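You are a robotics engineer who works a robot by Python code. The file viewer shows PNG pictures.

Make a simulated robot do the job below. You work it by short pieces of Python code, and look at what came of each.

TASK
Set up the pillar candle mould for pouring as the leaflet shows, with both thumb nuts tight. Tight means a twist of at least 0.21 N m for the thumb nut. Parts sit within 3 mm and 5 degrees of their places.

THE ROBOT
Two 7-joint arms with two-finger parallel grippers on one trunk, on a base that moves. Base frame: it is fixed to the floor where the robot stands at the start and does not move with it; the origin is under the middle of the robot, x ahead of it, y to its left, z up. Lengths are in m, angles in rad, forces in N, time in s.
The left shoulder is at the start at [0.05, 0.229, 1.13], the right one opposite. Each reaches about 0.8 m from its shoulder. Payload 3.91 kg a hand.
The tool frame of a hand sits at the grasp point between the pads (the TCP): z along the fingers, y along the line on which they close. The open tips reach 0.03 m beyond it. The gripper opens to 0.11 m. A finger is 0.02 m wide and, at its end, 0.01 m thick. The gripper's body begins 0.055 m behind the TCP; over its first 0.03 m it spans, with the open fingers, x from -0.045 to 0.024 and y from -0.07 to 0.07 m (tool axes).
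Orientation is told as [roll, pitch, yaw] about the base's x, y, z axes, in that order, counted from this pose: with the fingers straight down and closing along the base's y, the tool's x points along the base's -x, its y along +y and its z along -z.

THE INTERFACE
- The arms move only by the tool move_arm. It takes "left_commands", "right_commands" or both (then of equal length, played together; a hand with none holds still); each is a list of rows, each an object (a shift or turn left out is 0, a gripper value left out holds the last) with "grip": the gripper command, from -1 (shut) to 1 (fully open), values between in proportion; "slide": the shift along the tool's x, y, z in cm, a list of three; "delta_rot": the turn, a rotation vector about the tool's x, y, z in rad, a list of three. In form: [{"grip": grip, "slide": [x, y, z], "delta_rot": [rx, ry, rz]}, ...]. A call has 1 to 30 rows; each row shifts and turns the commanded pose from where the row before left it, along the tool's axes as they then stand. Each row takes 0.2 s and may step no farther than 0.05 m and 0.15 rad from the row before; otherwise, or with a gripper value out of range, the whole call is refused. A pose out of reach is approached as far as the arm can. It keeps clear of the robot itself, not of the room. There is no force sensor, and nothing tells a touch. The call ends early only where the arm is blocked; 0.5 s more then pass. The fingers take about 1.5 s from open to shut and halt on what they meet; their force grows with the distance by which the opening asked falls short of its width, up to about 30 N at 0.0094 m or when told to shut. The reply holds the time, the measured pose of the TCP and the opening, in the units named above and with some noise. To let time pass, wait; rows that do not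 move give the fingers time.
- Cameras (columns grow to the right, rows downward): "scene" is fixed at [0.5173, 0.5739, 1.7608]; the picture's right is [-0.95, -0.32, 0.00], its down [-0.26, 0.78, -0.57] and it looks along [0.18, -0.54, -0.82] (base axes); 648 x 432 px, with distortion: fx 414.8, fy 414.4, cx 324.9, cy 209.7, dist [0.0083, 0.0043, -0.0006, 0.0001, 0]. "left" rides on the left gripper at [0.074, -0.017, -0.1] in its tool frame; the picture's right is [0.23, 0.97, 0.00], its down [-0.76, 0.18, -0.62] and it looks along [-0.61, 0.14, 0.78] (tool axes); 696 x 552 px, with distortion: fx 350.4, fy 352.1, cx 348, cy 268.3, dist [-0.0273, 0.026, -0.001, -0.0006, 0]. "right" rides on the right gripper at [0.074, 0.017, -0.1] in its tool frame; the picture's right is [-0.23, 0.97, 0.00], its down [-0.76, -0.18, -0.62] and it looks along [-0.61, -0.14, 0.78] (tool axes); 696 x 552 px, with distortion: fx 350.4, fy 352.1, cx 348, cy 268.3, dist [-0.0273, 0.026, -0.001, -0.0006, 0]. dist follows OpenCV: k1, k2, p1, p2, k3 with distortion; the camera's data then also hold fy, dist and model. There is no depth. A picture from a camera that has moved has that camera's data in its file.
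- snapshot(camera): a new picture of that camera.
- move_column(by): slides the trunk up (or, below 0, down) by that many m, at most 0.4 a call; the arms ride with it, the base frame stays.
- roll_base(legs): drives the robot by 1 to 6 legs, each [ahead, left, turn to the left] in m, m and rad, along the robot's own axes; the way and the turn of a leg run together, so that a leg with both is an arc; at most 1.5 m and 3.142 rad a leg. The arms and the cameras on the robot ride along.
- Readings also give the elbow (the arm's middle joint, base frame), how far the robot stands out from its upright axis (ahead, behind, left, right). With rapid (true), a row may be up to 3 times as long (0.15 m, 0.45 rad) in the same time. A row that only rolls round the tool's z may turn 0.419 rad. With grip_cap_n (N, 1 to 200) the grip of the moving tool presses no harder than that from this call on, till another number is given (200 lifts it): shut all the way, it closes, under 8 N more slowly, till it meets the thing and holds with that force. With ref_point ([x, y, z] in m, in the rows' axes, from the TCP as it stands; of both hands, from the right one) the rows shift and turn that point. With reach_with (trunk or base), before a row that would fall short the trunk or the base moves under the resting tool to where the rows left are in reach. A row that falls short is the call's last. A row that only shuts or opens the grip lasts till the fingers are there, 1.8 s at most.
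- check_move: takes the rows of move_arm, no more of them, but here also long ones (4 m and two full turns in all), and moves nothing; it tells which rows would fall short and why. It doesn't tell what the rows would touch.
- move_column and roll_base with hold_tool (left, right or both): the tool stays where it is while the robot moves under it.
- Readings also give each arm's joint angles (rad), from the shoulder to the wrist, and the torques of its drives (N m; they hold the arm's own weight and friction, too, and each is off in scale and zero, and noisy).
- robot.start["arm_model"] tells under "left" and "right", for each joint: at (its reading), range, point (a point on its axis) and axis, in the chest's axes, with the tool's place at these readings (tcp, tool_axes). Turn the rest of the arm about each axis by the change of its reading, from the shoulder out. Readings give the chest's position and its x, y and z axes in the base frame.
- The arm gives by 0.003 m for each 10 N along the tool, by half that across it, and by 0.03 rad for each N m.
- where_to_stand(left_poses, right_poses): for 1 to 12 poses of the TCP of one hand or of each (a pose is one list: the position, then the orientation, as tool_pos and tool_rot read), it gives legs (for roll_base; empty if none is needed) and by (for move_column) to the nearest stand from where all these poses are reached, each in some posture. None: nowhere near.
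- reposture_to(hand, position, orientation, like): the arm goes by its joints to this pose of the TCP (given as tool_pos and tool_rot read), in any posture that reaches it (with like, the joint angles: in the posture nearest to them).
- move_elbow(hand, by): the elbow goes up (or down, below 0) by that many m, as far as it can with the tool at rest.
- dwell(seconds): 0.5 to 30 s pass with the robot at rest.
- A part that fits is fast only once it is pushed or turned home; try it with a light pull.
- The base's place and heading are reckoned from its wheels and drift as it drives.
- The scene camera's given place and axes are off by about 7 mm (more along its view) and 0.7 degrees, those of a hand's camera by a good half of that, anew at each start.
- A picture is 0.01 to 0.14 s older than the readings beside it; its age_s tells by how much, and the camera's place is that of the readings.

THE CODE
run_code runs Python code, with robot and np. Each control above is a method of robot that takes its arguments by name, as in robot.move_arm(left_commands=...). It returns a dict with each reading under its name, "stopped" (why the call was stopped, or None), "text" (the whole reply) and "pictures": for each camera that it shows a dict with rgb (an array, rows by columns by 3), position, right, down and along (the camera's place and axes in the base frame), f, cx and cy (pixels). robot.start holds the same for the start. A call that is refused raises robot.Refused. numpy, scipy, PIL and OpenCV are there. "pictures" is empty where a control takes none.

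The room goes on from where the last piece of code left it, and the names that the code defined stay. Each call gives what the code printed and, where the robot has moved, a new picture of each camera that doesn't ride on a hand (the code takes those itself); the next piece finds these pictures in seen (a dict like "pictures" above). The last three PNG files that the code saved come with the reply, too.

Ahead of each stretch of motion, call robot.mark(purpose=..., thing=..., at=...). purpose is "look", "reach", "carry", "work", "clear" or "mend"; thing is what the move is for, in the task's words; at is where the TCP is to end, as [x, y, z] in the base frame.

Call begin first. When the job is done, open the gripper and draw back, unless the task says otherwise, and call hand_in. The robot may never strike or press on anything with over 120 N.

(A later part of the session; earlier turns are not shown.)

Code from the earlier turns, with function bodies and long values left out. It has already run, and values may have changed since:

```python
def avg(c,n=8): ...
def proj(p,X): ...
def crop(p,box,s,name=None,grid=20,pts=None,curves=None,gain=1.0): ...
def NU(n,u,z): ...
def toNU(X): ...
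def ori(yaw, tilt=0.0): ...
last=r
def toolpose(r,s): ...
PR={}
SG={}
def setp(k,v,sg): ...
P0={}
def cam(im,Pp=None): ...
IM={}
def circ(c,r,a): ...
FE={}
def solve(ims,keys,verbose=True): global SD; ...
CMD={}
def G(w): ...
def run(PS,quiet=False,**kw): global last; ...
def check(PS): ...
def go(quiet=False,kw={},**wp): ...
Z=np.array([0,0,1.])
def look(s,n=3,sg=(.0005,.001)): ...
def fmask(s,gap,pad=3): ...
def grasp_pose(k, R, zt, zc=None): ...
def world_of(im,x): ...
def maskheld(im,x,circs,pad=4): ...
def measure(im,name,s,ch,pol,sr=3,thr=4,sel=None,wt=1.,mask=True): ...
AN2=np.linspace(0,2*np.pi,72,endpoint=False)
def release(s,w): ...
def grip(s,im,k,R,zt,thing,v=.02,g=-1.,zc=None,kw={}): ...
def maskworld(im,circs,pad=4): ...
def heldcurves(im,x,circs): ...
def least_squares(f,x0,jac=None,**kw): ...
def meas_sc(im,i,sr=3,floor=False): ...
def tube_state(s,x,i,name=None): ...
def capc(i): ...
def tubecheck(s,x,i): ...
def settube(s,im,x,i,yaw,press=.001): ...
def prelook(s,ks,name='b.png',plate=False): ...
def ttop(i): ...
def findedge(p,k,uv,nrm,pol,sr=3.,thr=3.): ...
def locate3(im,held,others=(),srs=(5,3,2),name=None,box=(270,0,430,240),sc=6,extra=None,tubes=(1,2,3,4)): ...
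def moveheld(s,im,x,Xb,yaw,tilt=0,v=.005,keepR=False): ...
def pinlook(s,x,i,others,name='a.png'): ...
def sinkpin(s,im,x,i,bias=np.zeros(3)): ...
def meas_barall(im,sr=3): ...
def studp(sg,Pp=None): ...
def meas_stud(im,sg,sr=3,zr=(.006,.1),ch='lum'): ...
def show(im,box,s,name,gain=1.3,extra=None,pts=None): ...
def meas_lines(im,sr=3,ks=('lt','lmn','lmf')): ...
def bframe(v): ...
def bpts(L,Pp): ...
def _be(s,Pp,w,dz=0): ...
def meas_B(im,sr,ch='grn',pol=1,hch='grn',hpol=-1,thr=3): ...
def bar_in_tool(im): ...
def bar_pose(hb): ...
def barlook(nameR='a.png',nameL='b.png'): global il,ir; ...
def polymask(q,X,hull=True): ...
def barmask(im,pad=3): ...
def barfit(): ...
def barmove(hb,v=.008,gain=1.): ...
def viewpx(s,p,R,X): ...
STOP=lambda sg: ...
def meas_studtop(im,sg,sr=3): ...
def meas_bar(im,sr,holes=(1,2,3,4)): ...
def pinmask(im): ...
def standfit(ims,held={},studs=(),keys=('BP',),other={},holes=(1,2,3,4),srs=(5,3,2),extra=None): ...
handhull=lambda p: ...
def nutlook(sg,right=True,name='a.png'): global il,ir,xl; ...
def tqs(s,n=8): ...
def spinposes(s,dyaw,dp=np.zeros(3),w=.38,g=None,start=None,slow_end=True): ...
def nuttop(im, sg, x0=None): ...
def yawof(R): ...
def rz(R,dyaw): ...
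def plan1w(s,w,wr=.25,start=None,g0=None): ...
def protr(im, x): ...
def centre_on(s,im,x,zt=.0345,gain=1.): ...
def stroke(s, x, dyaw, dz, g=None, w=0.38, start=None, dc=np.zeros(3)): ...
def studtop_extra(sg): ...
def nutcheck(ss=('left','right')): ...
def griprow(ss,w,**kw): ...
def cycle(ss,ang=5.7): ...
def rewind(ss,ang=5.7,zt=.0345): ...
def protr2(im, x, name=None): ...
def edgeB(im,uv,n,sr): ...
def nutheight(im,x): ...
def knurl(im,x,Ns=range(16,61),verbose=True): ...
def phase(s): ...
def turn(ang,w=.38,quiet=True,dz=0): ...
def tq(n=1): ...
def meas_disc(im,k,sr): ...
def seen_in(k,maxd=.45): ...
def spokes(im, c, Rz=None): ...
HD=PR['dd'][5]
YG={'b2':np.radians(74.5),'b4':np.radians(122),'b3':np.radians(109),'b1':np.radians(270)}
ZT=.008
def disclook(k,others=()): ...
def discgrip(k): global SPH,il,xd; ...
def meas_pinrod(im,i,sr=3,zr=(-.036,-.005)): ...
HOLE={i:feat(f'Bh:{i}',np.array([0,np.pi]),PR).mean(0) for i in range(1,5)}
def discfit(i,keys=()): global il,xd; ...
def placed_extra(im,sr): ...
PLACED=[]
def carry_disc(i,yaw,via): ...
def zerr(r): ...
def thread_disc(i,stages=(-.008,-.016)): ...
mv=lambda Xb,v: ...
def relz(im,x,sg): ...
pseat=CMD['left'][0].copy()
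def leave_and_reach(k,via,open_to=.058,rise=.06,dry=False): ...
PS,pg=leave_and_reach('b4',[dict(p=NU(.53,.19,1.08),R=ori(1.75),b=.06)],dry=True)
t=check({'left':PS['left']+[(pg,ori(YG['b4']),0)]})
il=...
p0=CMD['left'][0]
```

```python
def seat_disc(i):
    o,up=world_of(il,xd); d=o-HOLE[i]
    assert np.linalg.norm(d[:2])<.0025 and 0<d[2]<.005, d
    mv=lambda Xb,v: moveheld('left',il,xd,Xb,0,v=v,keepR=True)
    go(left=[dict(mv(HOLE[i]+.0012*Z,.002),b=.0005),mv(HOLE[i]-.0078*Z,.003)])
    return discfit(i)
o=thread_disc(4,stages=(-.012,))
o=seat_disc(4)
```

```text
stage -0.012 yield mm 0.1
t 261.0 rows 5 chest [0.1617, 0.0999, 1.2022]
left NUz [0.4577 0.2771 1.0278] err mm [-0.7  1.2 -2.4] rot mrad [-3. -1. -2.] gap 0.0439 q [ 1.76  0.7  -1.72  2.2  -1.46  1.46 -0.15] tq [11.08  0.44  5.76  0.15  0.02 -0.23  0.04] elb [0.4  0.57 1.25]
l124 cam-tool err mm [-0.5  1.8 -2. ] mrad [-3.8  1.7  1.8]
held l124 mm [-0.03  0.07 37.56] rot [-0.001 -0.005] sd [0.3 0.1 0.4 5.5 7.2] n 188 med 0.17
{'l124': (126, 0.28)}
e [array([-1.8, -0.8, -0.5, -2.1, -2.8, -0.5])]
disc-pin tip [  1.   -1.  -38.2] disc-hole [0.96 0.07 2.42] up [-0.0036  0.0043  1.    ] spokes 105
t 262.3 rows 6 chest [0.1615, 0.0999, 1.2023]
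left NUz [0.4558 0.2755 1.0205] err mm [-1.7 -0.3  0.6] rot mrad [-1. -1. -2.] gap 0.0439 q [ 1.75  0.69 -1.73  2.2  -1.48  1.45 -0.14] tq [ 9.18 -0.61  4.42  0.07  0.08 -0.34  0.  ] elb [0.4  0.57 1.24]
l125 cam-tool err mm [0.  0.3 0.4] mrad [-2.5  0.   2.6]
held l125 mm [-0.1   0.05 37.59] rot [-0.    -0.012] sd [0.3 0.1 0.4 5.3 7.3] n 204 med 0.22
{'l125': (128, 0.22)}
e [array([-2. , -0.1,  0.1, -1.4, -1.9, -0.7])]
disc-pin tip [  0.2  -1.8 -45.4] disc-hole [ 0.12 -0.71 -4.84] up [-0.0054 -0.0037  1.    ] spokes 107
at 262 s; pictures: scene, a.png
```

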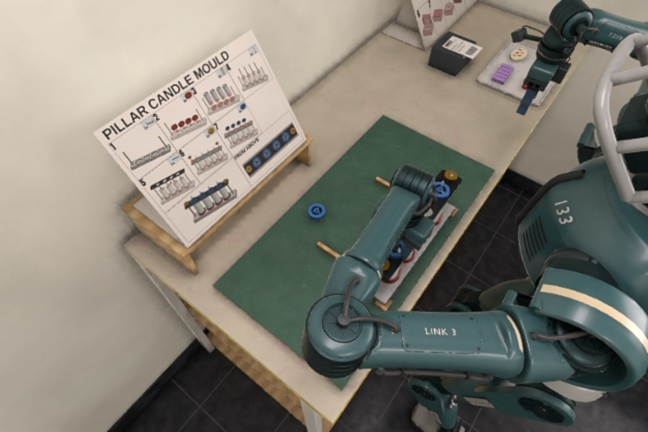

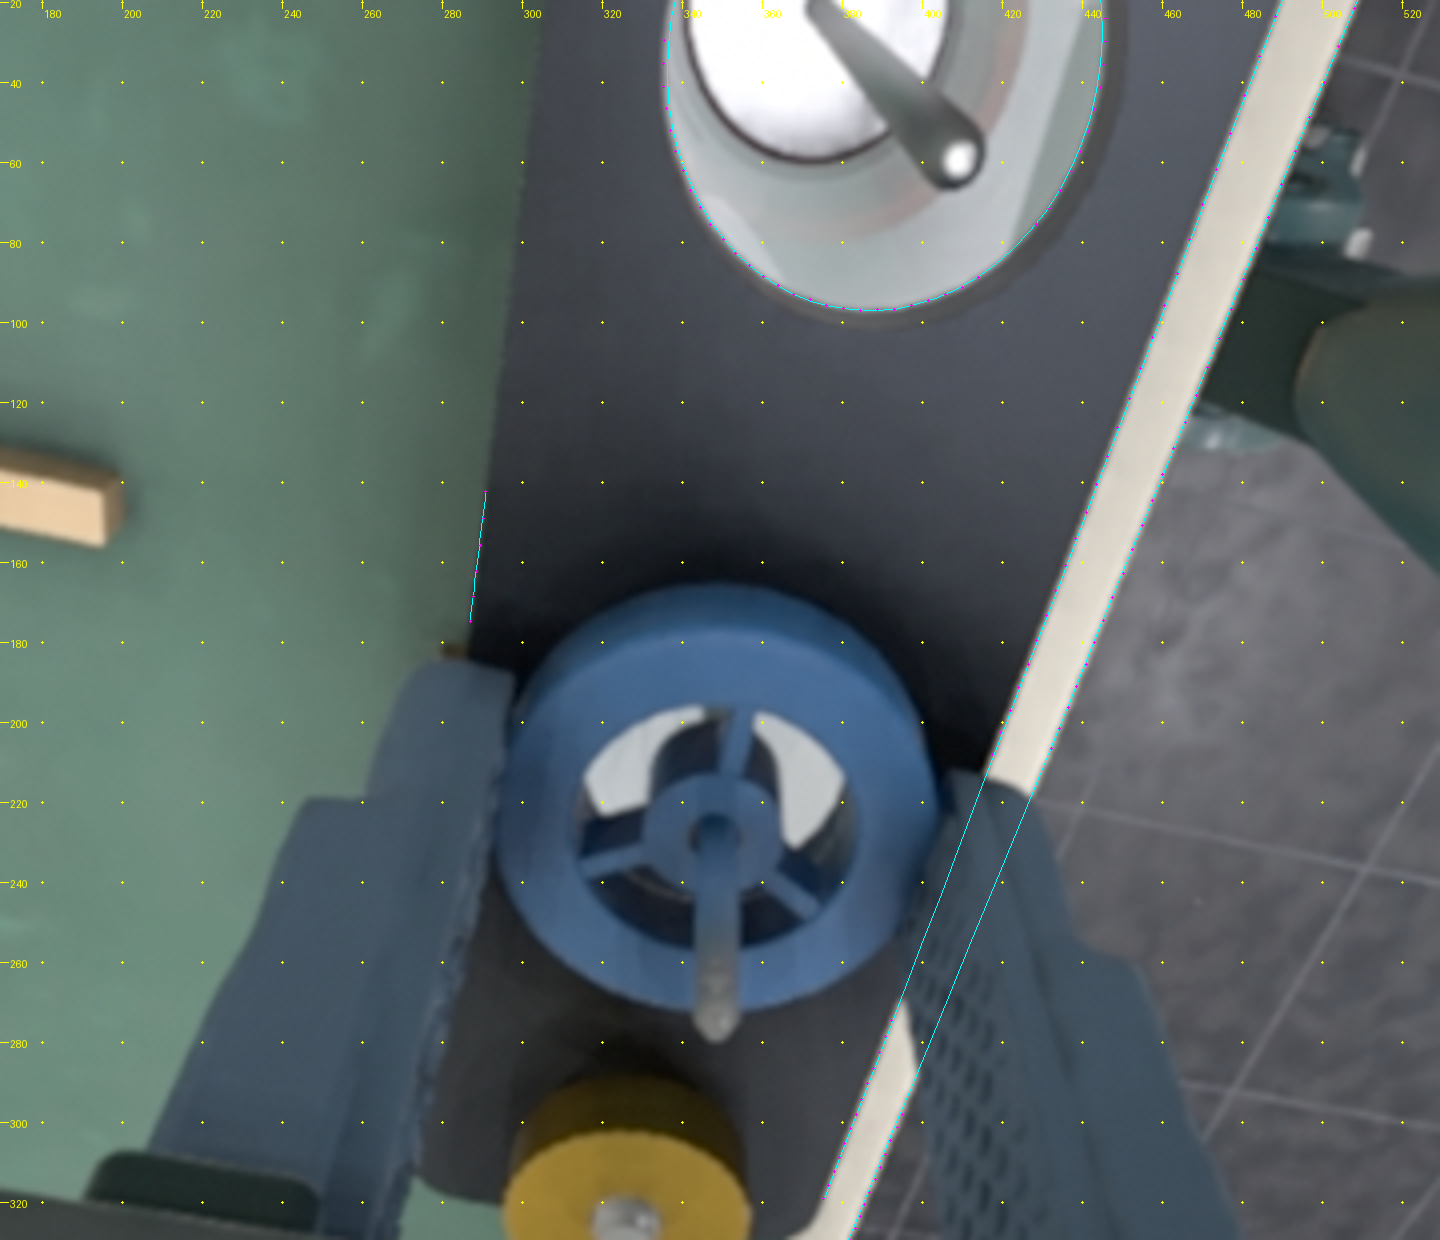

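```python
PLACED.append(4)
il=leave_and_reach('b3',[dict(p=NU(.57,.26,1.075),R=ori(1.72),b=.05)])
```

```text
14 rows: every row is in reach
t 265.9 rows 13 chest [0.1617, 0.1007, 1.2006]
left NUz [0.701  0.237  0.9311] err mm [-0.9  0.  -1.8] rot mrad [ 4. -1. -6.] gap 0.066 q [ 1.52  0.15 -1.78  0.92 -1.48  1.37 -0.52] tq [17.1   0.54  4.98 -0.24  0.04 -0.23 -0.05] elb [0.47 0.42 1.18]
l126 cam-tool err mm [-1.2 -0.1 -2.2] mrad [ 0.5  0.3 -1.9]
{'l126': (274, 0.11)}
e [ 0.4 -0.2  0.4  0.2 -0.2 -0.1] b3 [0.7014 0.2371 0.    ] spokes 48
at 266 s; pictures: scene, b.png
```

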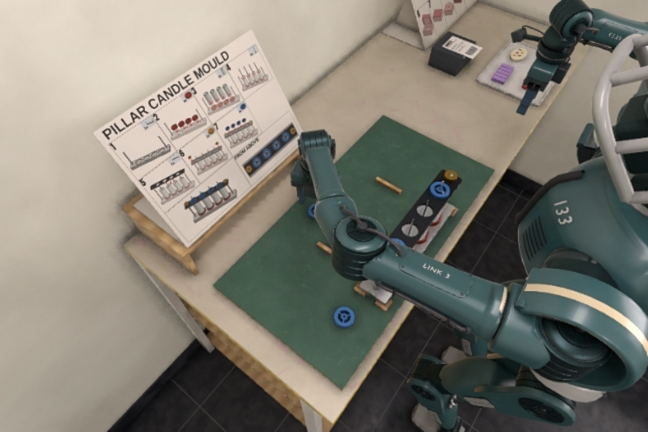

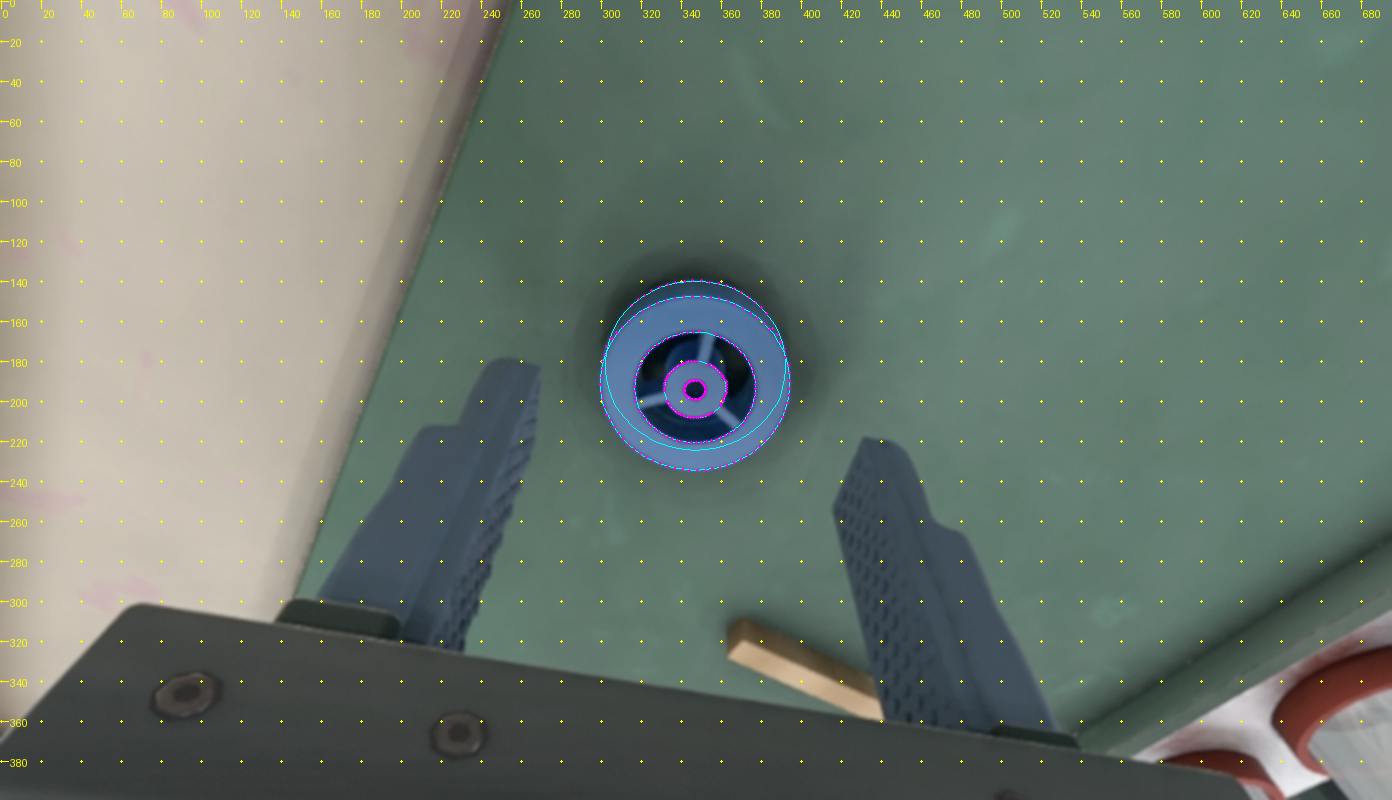

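```python
discgrip('b3')
assert .042<last['left_finger_gap']<.046
p0=CMD['left'][0]
o=carry_disc(2,np.radians(210.5),[dict(p=p0+.03*Z,v=.025,b=.02),dict(p=NU(.61,.20,1.085),R=ori(2.75),b=.07)])
```

```text
t 268.2 rows 6 chest [0.1617, 0.1007, 1.2005]
left NUz [0.7017 0.2379 0.9017] err mm [-0.6  0.6 -0.9] rot mrad [-1.  1.  2.] gap 0.0439 q [ 1.46  0.13 -1.79  0.87 -1.5   1.32 -0.53] tq [17.09  0.18  4.72  0.19  0.12 -0.13 -0.01] elb [0.47 0.41 1.16]
l127 cam-tool err mm [ 1.5  0.8 -1.5] mrad [0.4 0.2 2.9]
held l127 mm [ 0.01  0.16 38.12] rot [-0.004 -0.001] sd [0.3 0.1 0.3 5.1 6.1] n 320 med 0.16
disc [0.7037 0.238  0.863 ] up [0.0038 0.0002 1.    ] spokes 48
hand gap min 0.193 at 16 of 17
17 rows: every row is in reach
t 271.9 rows 17 chest [0.161, 0.1011, 1.1979]
left NUz [0.4557 0.1477 1.0732] err mm [-1.1  2.9 -1.8] rot mrad [ 3. -5. -0.] gap 0.0439 q [ 1.98  0.23 -1.75  1.93 -1.22  1.37  2.12] tq [11.64  1.12  5.89 -1.66  0.04 -0.17  0.03] elb [0.44 0.44 1.32]
l128 cam-tool err mm [-0.3  0.7 -1.6] mrad [ 2.  -4.3 -0.1]
held l128 mm [ 0.23  0.02 37.79] rot [-0.    -0.003] sd [0.3 0.1 0.3 5.1 6.1] n 286 med 0.09
{'l128': (161, 0.19)}
e [array([-0.9,  0.8, -0.2,  0.4,  0.4,  0.2])]
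disc-pin tip [-0.1  0.8  7.2] disc-hole [-0.38  2.67 47.74] up [-0.0004 -0.0043  1.    ] spokes 30
at 272 s; pictures: scene, a.png
```

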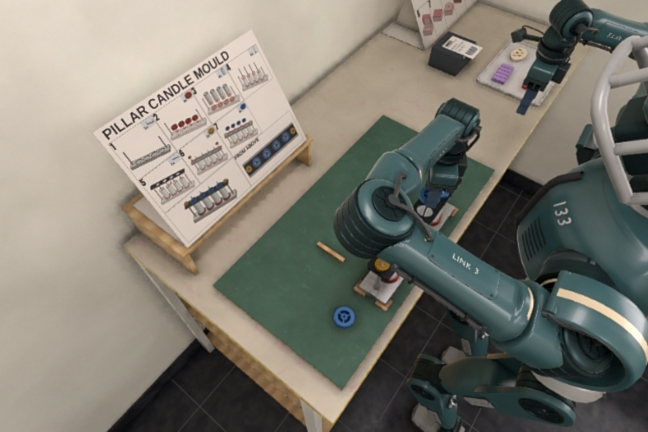

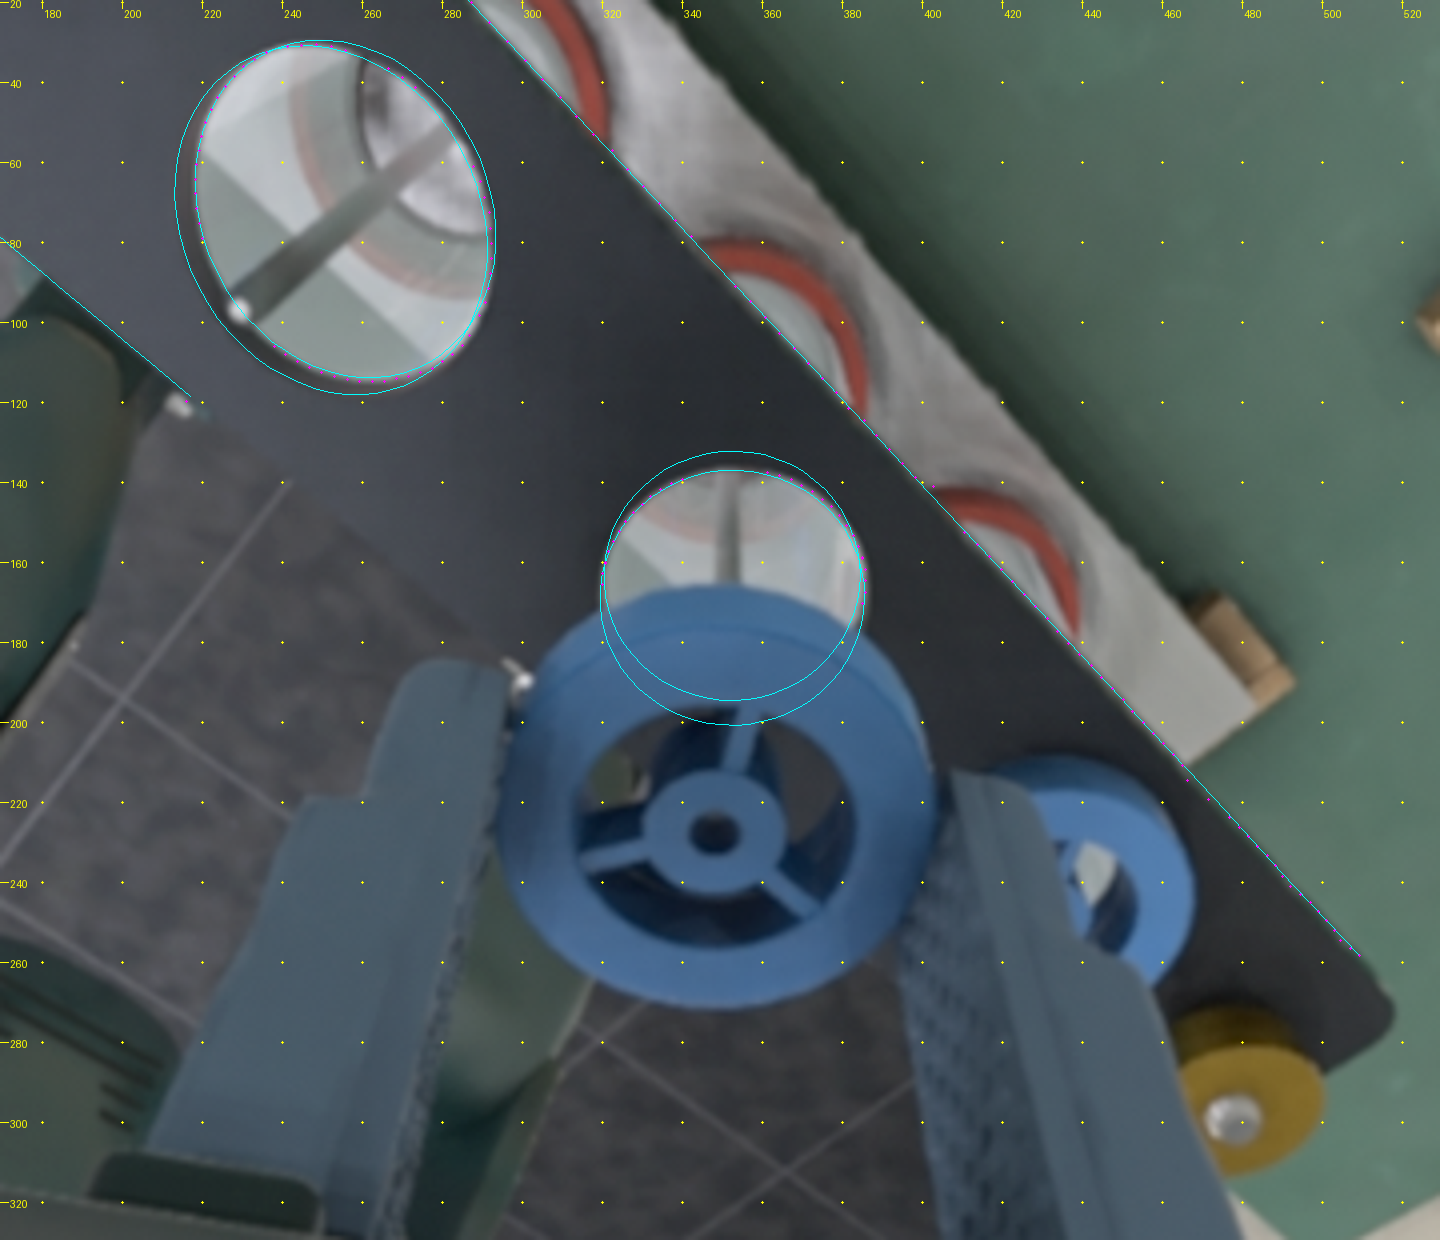

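```python
def refine_pins(im,spec):
    keep=dict(im['obs']); im['mask']=fmask('left',im['gap'],2); maskheld(im,xd,[(.0225,.005),(.0225,HD),(.018,0)],3)
    for i in spec: P0[f'pT{i}']=PR[f'pT{i}'].copy(); SG[f'pT{i}']=np.array([.001,.001,.001])
    for sr in(3,2):
        for i,zr in spec.items(): meas_pinrod(im,i,sr,zr)
        solve([im['id']],[f'pT{i}' for i in spec],verbose=False)
    for i in spec: print(i,'tip-hole',(toNU(PR[f'pT{i}']-HOLE[i])*1e3).round(1),[len(v[0]) for n,v in im['obs'].items() if n.startswith(f'pU{i}')])
refine_pins(il,{2:(-.075,-.04),3:(-.05,-.01)})
o=thread_disc(2,stages=(-.012,))
o=seat_disc(2)
```

```text
2 tip-hole [ 0.3  1.  40.5] [14, 13]
3 tip-hole [-0.3  0.2 40.6] [20, 20]
stage -0.012 yield mm 0.1
t 275.0 rows 5 chest [0.161, 0.101, 1.1979]
left NUz [0.4554 0.143  1.0283] err mm [-1.8  0.8 -1.4] rot mrad [ 3. -5. -2.] gap 0.0439 q [ 1.91  0.2  -1.82  1.94 -1.32  1.3   2.15] tq [12.03  1.16  5.79 -0.76  0.05 -0.15  0.04] elb [0.45 0.43 1.3 ]
l129 cam-tool err mm [-1.2  2.5 -1.1] mrad [ 0.8 -5.1 -0.8]
held l129 mm [ 0.24  0.04 37.74] rot [ 0.002 -0.002] sd [0.3 0.1 0.3 5.6 6.7] n 175 med 0.11
{'l129': (110, 0.16)}
e [array([-1. , -0.8, -1.4, -1. ,  0.2, -0.2])]
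disc-pin tip [ -0.7  -1.  -38.6] disc-hole [-0.43  0.    1.91] up [-0.0018 -0.0047  1.    ] spokes 102
t 276.3 rows 6 chest [0.1608, 0.1013, 1.198]
left NUz [0.456  0.1428 1.0203] err mm [-1.6  0.6  0.3] rot mrad [ 0. -4. -3.] gap 0.0439 q [ 1.9   0.2  -1.83  1.94 -1.34  1.28  2.15] tq [10.8   1.1   4.74 -0.74  0.09 -0.12 -0.01] elb [0.45 0.43 1.29]
l130 cam-tool err mm [-1.5  0.2  0.7] mrad [-0.6 -4.1 -1.4]
held l130 mm [ 0.34  0.03 37.56] rot [ 0.001 -0.002] sd [0.3 0.1 0.3 5.5 6.9] n 184 med 0.13
{'l130': (114, 0.17)}
e [array([ 0.1,  0.6, -1.2,  0. , -0.5, -0.3])]
disc-pin tip [  0.2  -1.3 -46.2] disc-hole [ 0.41 -0.38 -5.61] up [-0.0017 -0.0031  1.    ] spokes 103
at 276 s; pictures: scene, a.png
```

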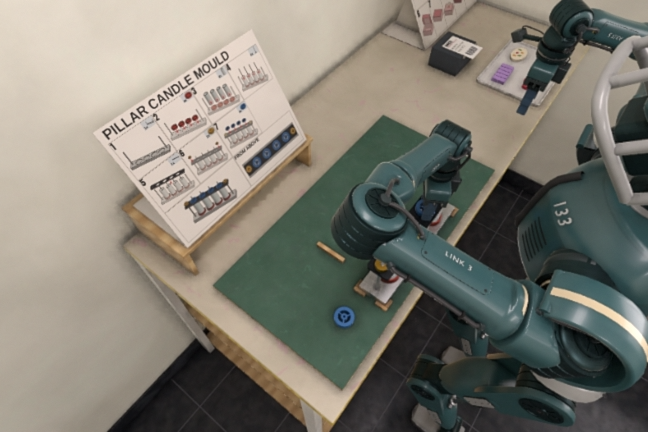

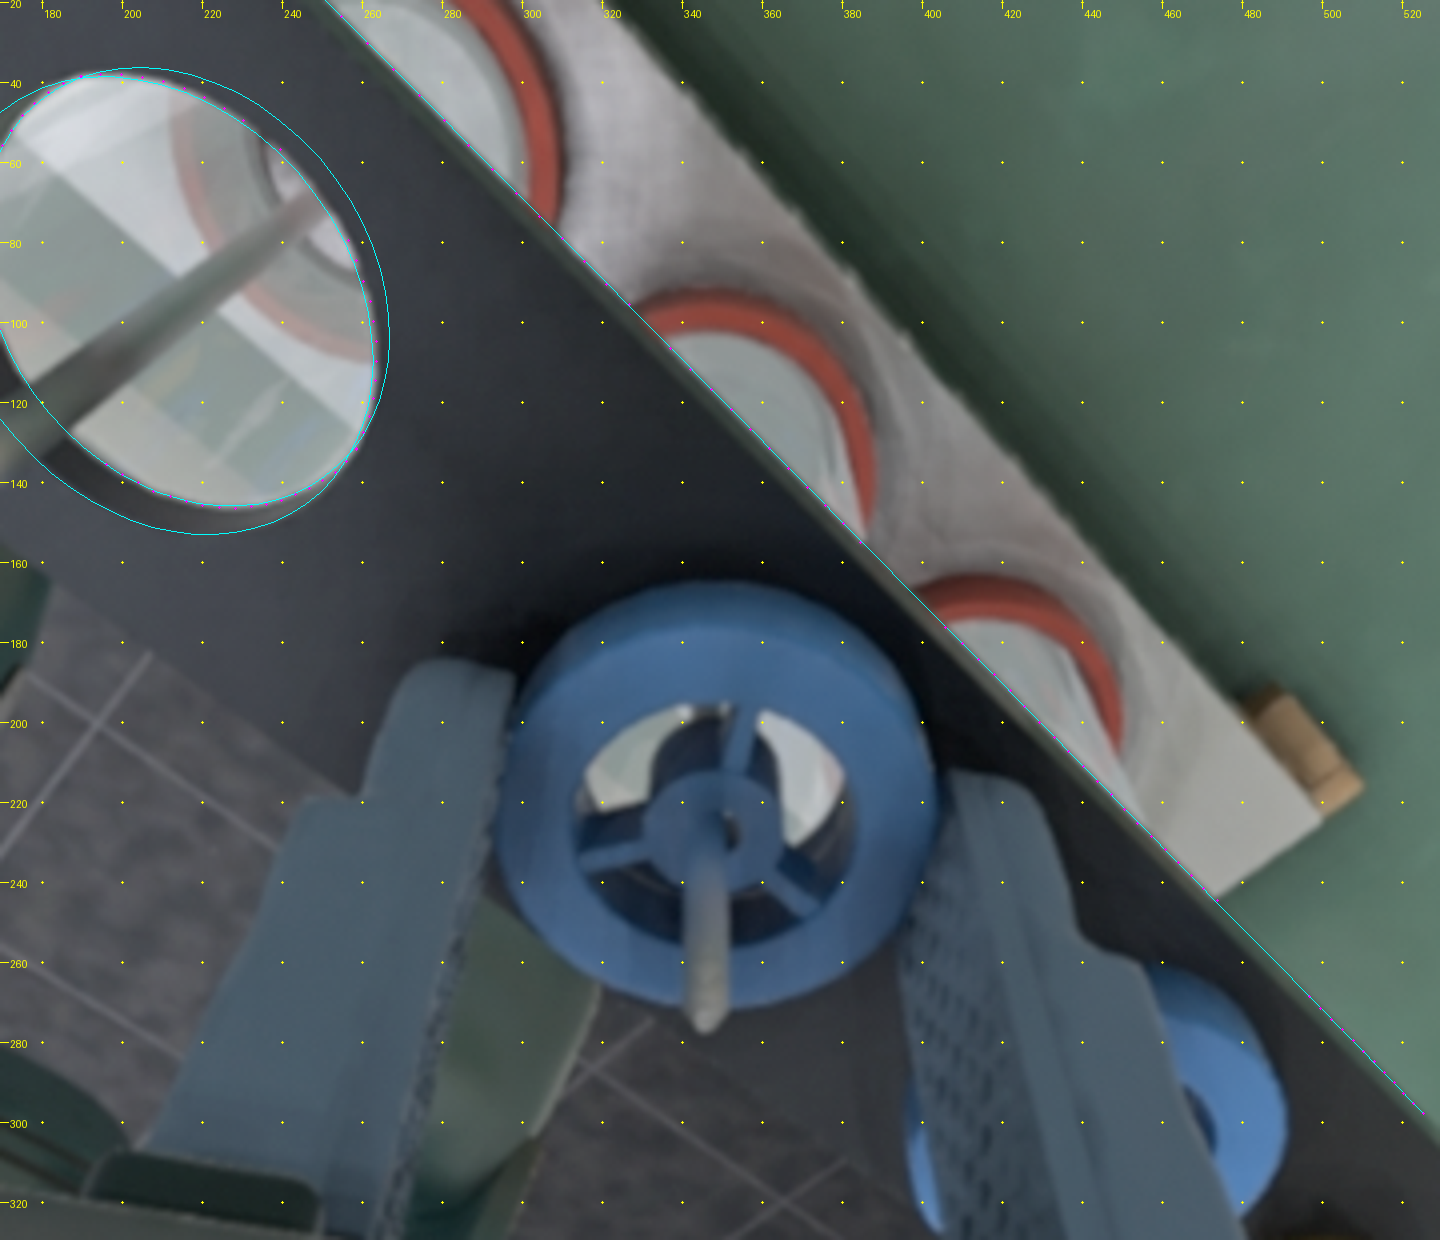

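```python
p=avg('scene',8)
sc=[im for im in IM.values() if im['cam']=='scene'][-1]; q=cam(sc)
P_,R_=toolpose(last,'right'); cur=[]
for z in(-.06,-.1,-.15):
    for x in(-.045,-.075):
        cur.append(proj(q,P_+np.array([[x,-.07,z],[x,.07,z]])@R_.T))
cur.append(proj(q,P_+np.array([[0,0,.03],[0,0,-.25]])@R_.T))
crop(p,(480,0,620,130),9,'a.png',grid=0,curves=cur,gain=1.6)
ir=look('right'); crop(ir['p'],(0,0,696,552),1.5,'b.png',grid=0,gain=1.3)
```

```text
r131 cam-tool err mm [-0.1 -1.2 -0.4] mrad [-1.3 -3.4 -4.2]
at 276 s; pictures: a.png, b.png
```

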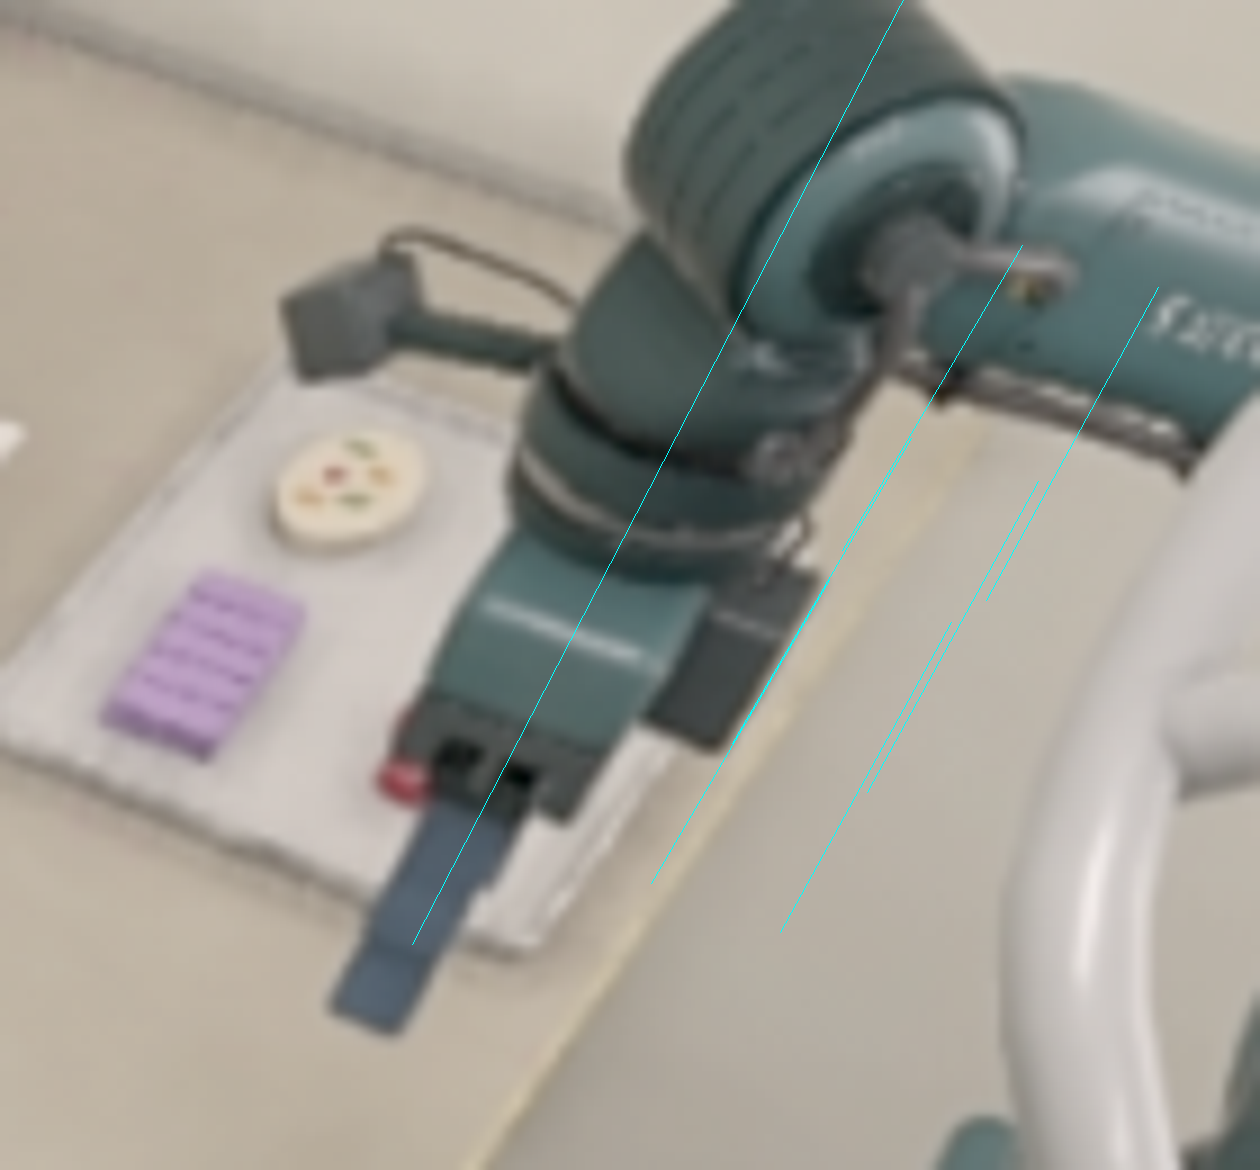

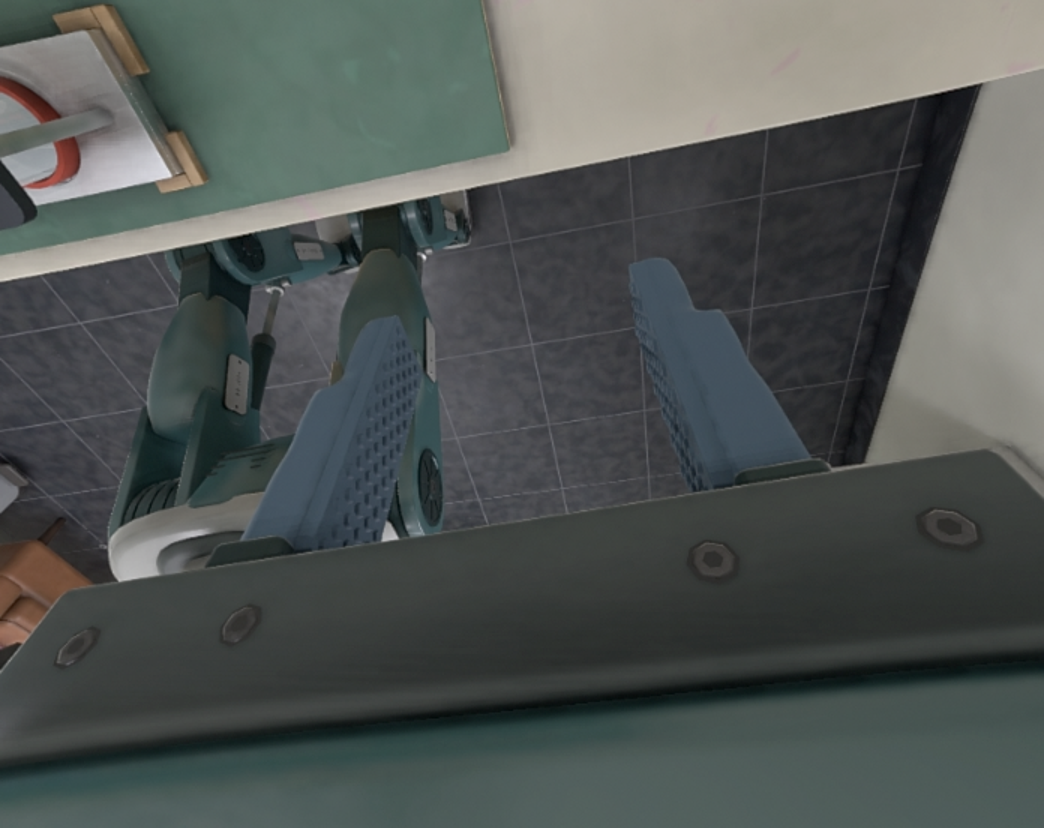

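```python
PLACED.append(2)
il=leave_and_reach('b1',[dict(p=NU(.468,.30,1.09),R=ori(4.3),g=G(.06),b=.04),dict(p=NU(.477,.4254,1.085),R=ori(YG['b1']),g=G(.066),b=.045)],open_to=.054)
```

```text
17 rows: every row is in reach
t 280.6 rows 16 chest [0.1617, 0.1003, 1.2016]
left NUz [0.4789 0.4258 0.9299] err mm [ 2.   0.4 -3. ] rot mrad [ 2. -7.  1.] gap 0.0661 q [ 1.82  1.08 -2.16  2.13 -1.67  1.2   2.57] tq [10.02 -0.76  5.57  1.34  0.03 -0.05  0.01] elb [0.31 0.65 1.23]
l132 cam-tool err mm [ 0.4  0.3 -1.5] mrad [ 1.4 -6.1 -1. ]
{'l132': (271, 0.08)}
e [ 0.1  0.2 -0.4  0.3 -0.   0. ] b1 [0.4766 0.4252 0.    ] spokes 116
at 281 s; pictures: scene, b.png
```

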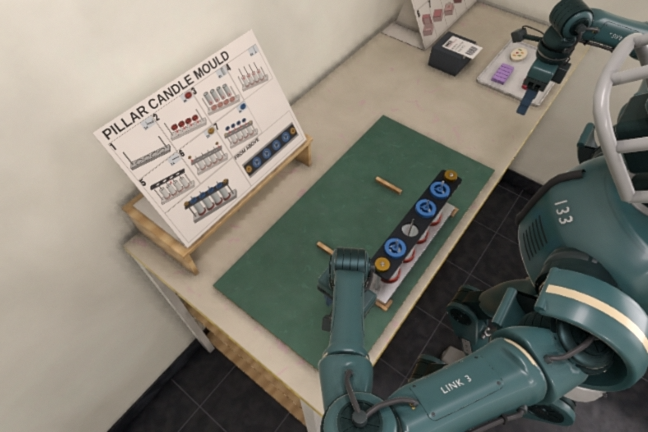

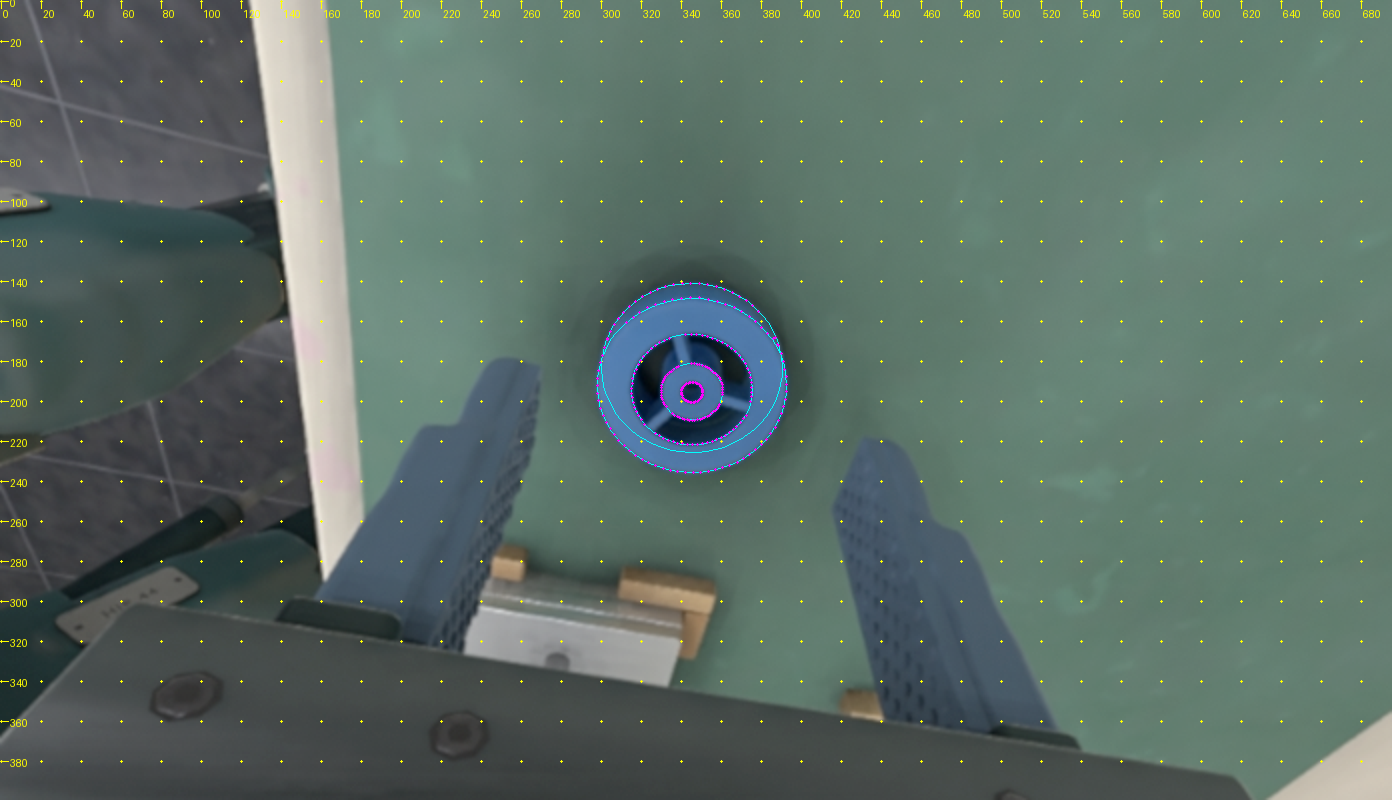

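```python
discgrip('b1')
assert .042<last['left_finger_gap']<.046
p0=CMD['left'][0]
o=carry_disc(3,np.radians(184),[dict(p=p0+.08*Z,v=.03,b=.02),dict(p=NU(.475,.42,1.095),R=ori(4.35),b=.055)])
```

```text
t 283.1 rows 6 chest [0.1618, 0.1004, 1.2014]
left NUz [0.4756 0.4249 0.9018] err mm [-0.5  0.2 -1.1] rot mrad [-2. -4. -1.] gap 0.0439 q [ 1.72  1.06 -2.15  2.1  -1.73  1.15  2.58] tq [10.05 -0.6   5.34  1.29  0.12 -0.07  0.  ] elb [0.32 0.65 1.21]
l133 cam-tool err mm [ 0.1  0.  -0.4] mrad [-2.6 -6.2 -1.7]
held l133 mm [-0.27  0.05 38.56] rot [-0.001 -0.006] sd [0.2 0.1 0.3 4.9 6. ] n 309 med 0.11
disc [0.4764 0.4243 0.864 ] up [-0.0008  0.0099  1.    ] spokes 116
hand gap min 0.265 at 16 of 17
17 rows: every row is in reach
t 286.8 rows 17 chest [0.1616, 0.0999, 1.2033]
left NUz [0.4553 0.2097 1.0736] err mm [-1.4  0.5 -1.8] rot mrad [-0. -3. -2.] gap 0.0439 q [ 1.94  0.45 -1.73  2.08 -1.28  1.42  1.6 ] tq [11.8   0.75  5.63 -0.82  0.04 -0.14  0.05] elb [0.42 0.51 1.3 ]
l134 cam-tool err mm [-1.4  0.4 -2.8] mrad [-0.5 -2.5 -3.2]
held l134 mm [ 0.11 -0.01 38.09] rot [0.002 0.001] sd [0.3 0.1 0.3 5.2 6.2] n 282 med 0.09
{'l134': (152, 0.1)}
e [array([-0.3,  0.3,  0.3,  0. , -0.3,  0. ])]
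disc-pin tip [-0.3 -0.1  6.6] disc-hole [-0.64  0.08 47.2 ] up [-0.0091 -0.0026  1.    ] spokes 30
at 287 s; pictures: scene, a.png
```

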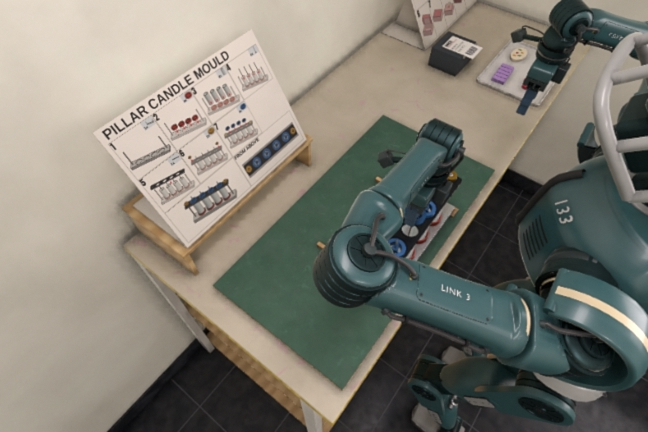

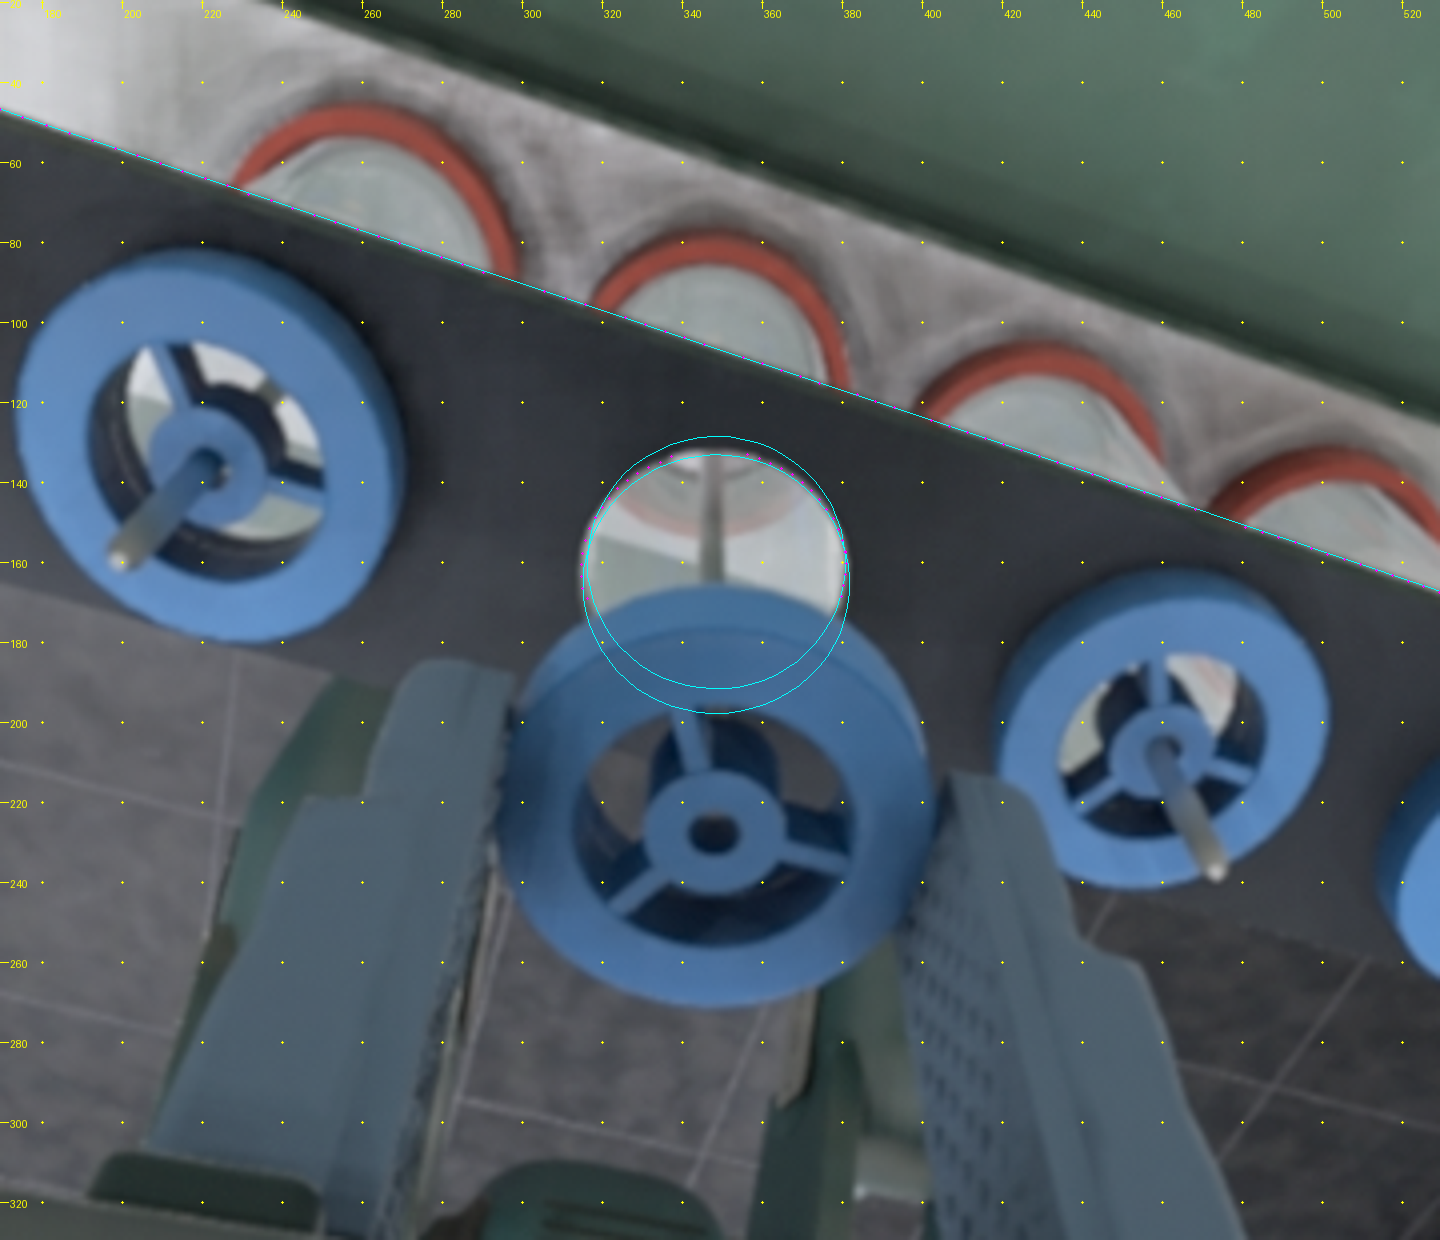

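```python
def placed_extra(im,sr):
    f=im['mask'].copy(); pinmask(im)
    hm=fmask('left',im['gap'],2); im['mask']=hm
    if HOLDING: maskheld(im,xd,[(.0225,.005),(.0225,HD),(.018,0)],3)
    for j in range(1,5): maskworld(im,[(HOLE[j]+.01*Z,.003),(HOLE[j]+.043*Z,.003)],2)
    for j in PLACED:
        measure(im,f'PO{j}',AN2,'B',-1,min(sr,3),8); measure(im,f'PI{j}',AN2,'B',1,min(sr,3),10)
    im['mask']=f
HOLDING=True
others=[[(HOLE[j],.0235),(HOLE[j]+.011*Z,.0235)] for j in PLACED]
standfit([il],held={'left':(xd,[(.0225,.005),(.0225,HD),(.018,0)])},keys=('dT1','dT2','dT4'),other={'left':others},holes=[3],extra=placed_extra)
for j in PLACED: print(j,'top-hole',(toNU(PR[f'dT{j}']-HOLE[j])*1e3).round(1),(SD[f'dT{j}']*1e3).round(1))
o=thread_disc(3,stages=(-.012,))
o=seat_disc(3)
```

```text
{'l134': (474, 0.13)}
e [array([-0.4, -0.1,  1. , -0.5, -0.5,  0. ])]
1 top-hole [ 0.1  0.7 10.6] [0.2 0.3 0.4]
4 top-hole [ 0.1 -0.6 10. ] [0.1 0.2 0.3]
2 top-hole [ 0.1  0.1 10.1] [0.2 0.2 0.4]
stage -0.012 yield mm -1.1
t 289.8 rows 5 chest [0.1616, 0.1, 1.2033]
left NUz [0.4568 0.2112 1.0282] err mm [-0.4  1.6 -1.8] rot mrad [-0. -3. -2.] gap 0.0439 q [ 1.86  0.44 -1.81  2.1  -1.4   1.35  1.63] tq [11.85  0.21  5.71 -0.16  0.01 -0.16  0.02] elb [0.43 0.5  1.28]
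l135 cam-tool err mm [-1.6  1.1 -0.3] mrad [-0.1 -1.3 -2.5]
held l135 mm [ 0.05  0.   38.12] rot [0.001 0.   ] sd [0.3 0.1 0.4 6.  7.4] n 154 med 0.16
{'l135': (365, 0.13)}
e [array([ 0.1, -0.3, -1. , -0.6, -0.2,  0.2])]
disc-pin tip [  0.6   0.4 -37.6] disc-hole [0.27 0.55 2.96] up [-0.0076 -0.0011  1.    ] spokes 78
t 291.1 rows 6 chest [0.1613, 0.1002, 1.2035]
left NUz [0.4565 0.2099 1.0214] err mm [-0.5  0.9  2.1] rot mrad [-0. -3. -2.] gap 0.0439 q [ 1.85  0.44 -1.82  2.1  -1.42  1.34  1.64] tq [ 9.34 -0.18  3.84  0.    0.06 -0.4   0.  ] elb [0.43 0.5  1.28]
l136 cam-tool err mm [-0.8  1.4  1.9] mrad [-0.  -2.  -1.1]
held l136 mm [-0.04  0.   38.06] rot [ 0.001 -0.011] sd [0.3 0.1 0.3 5.6 7.6] n 146 med 0.16
{'l136': (363, 0.12)}
e [array([-0.2, -0. , -0.2, -1. ,  0.4, -0.7])]
disc-pin tip [  0.5   0.3 -45.3] disc-hole [ 0.24  0.47 -4.69] up [ 0.0034 -0.0004  1.    ] spokes 74
at 291 s; pictures: scene, a.png
```

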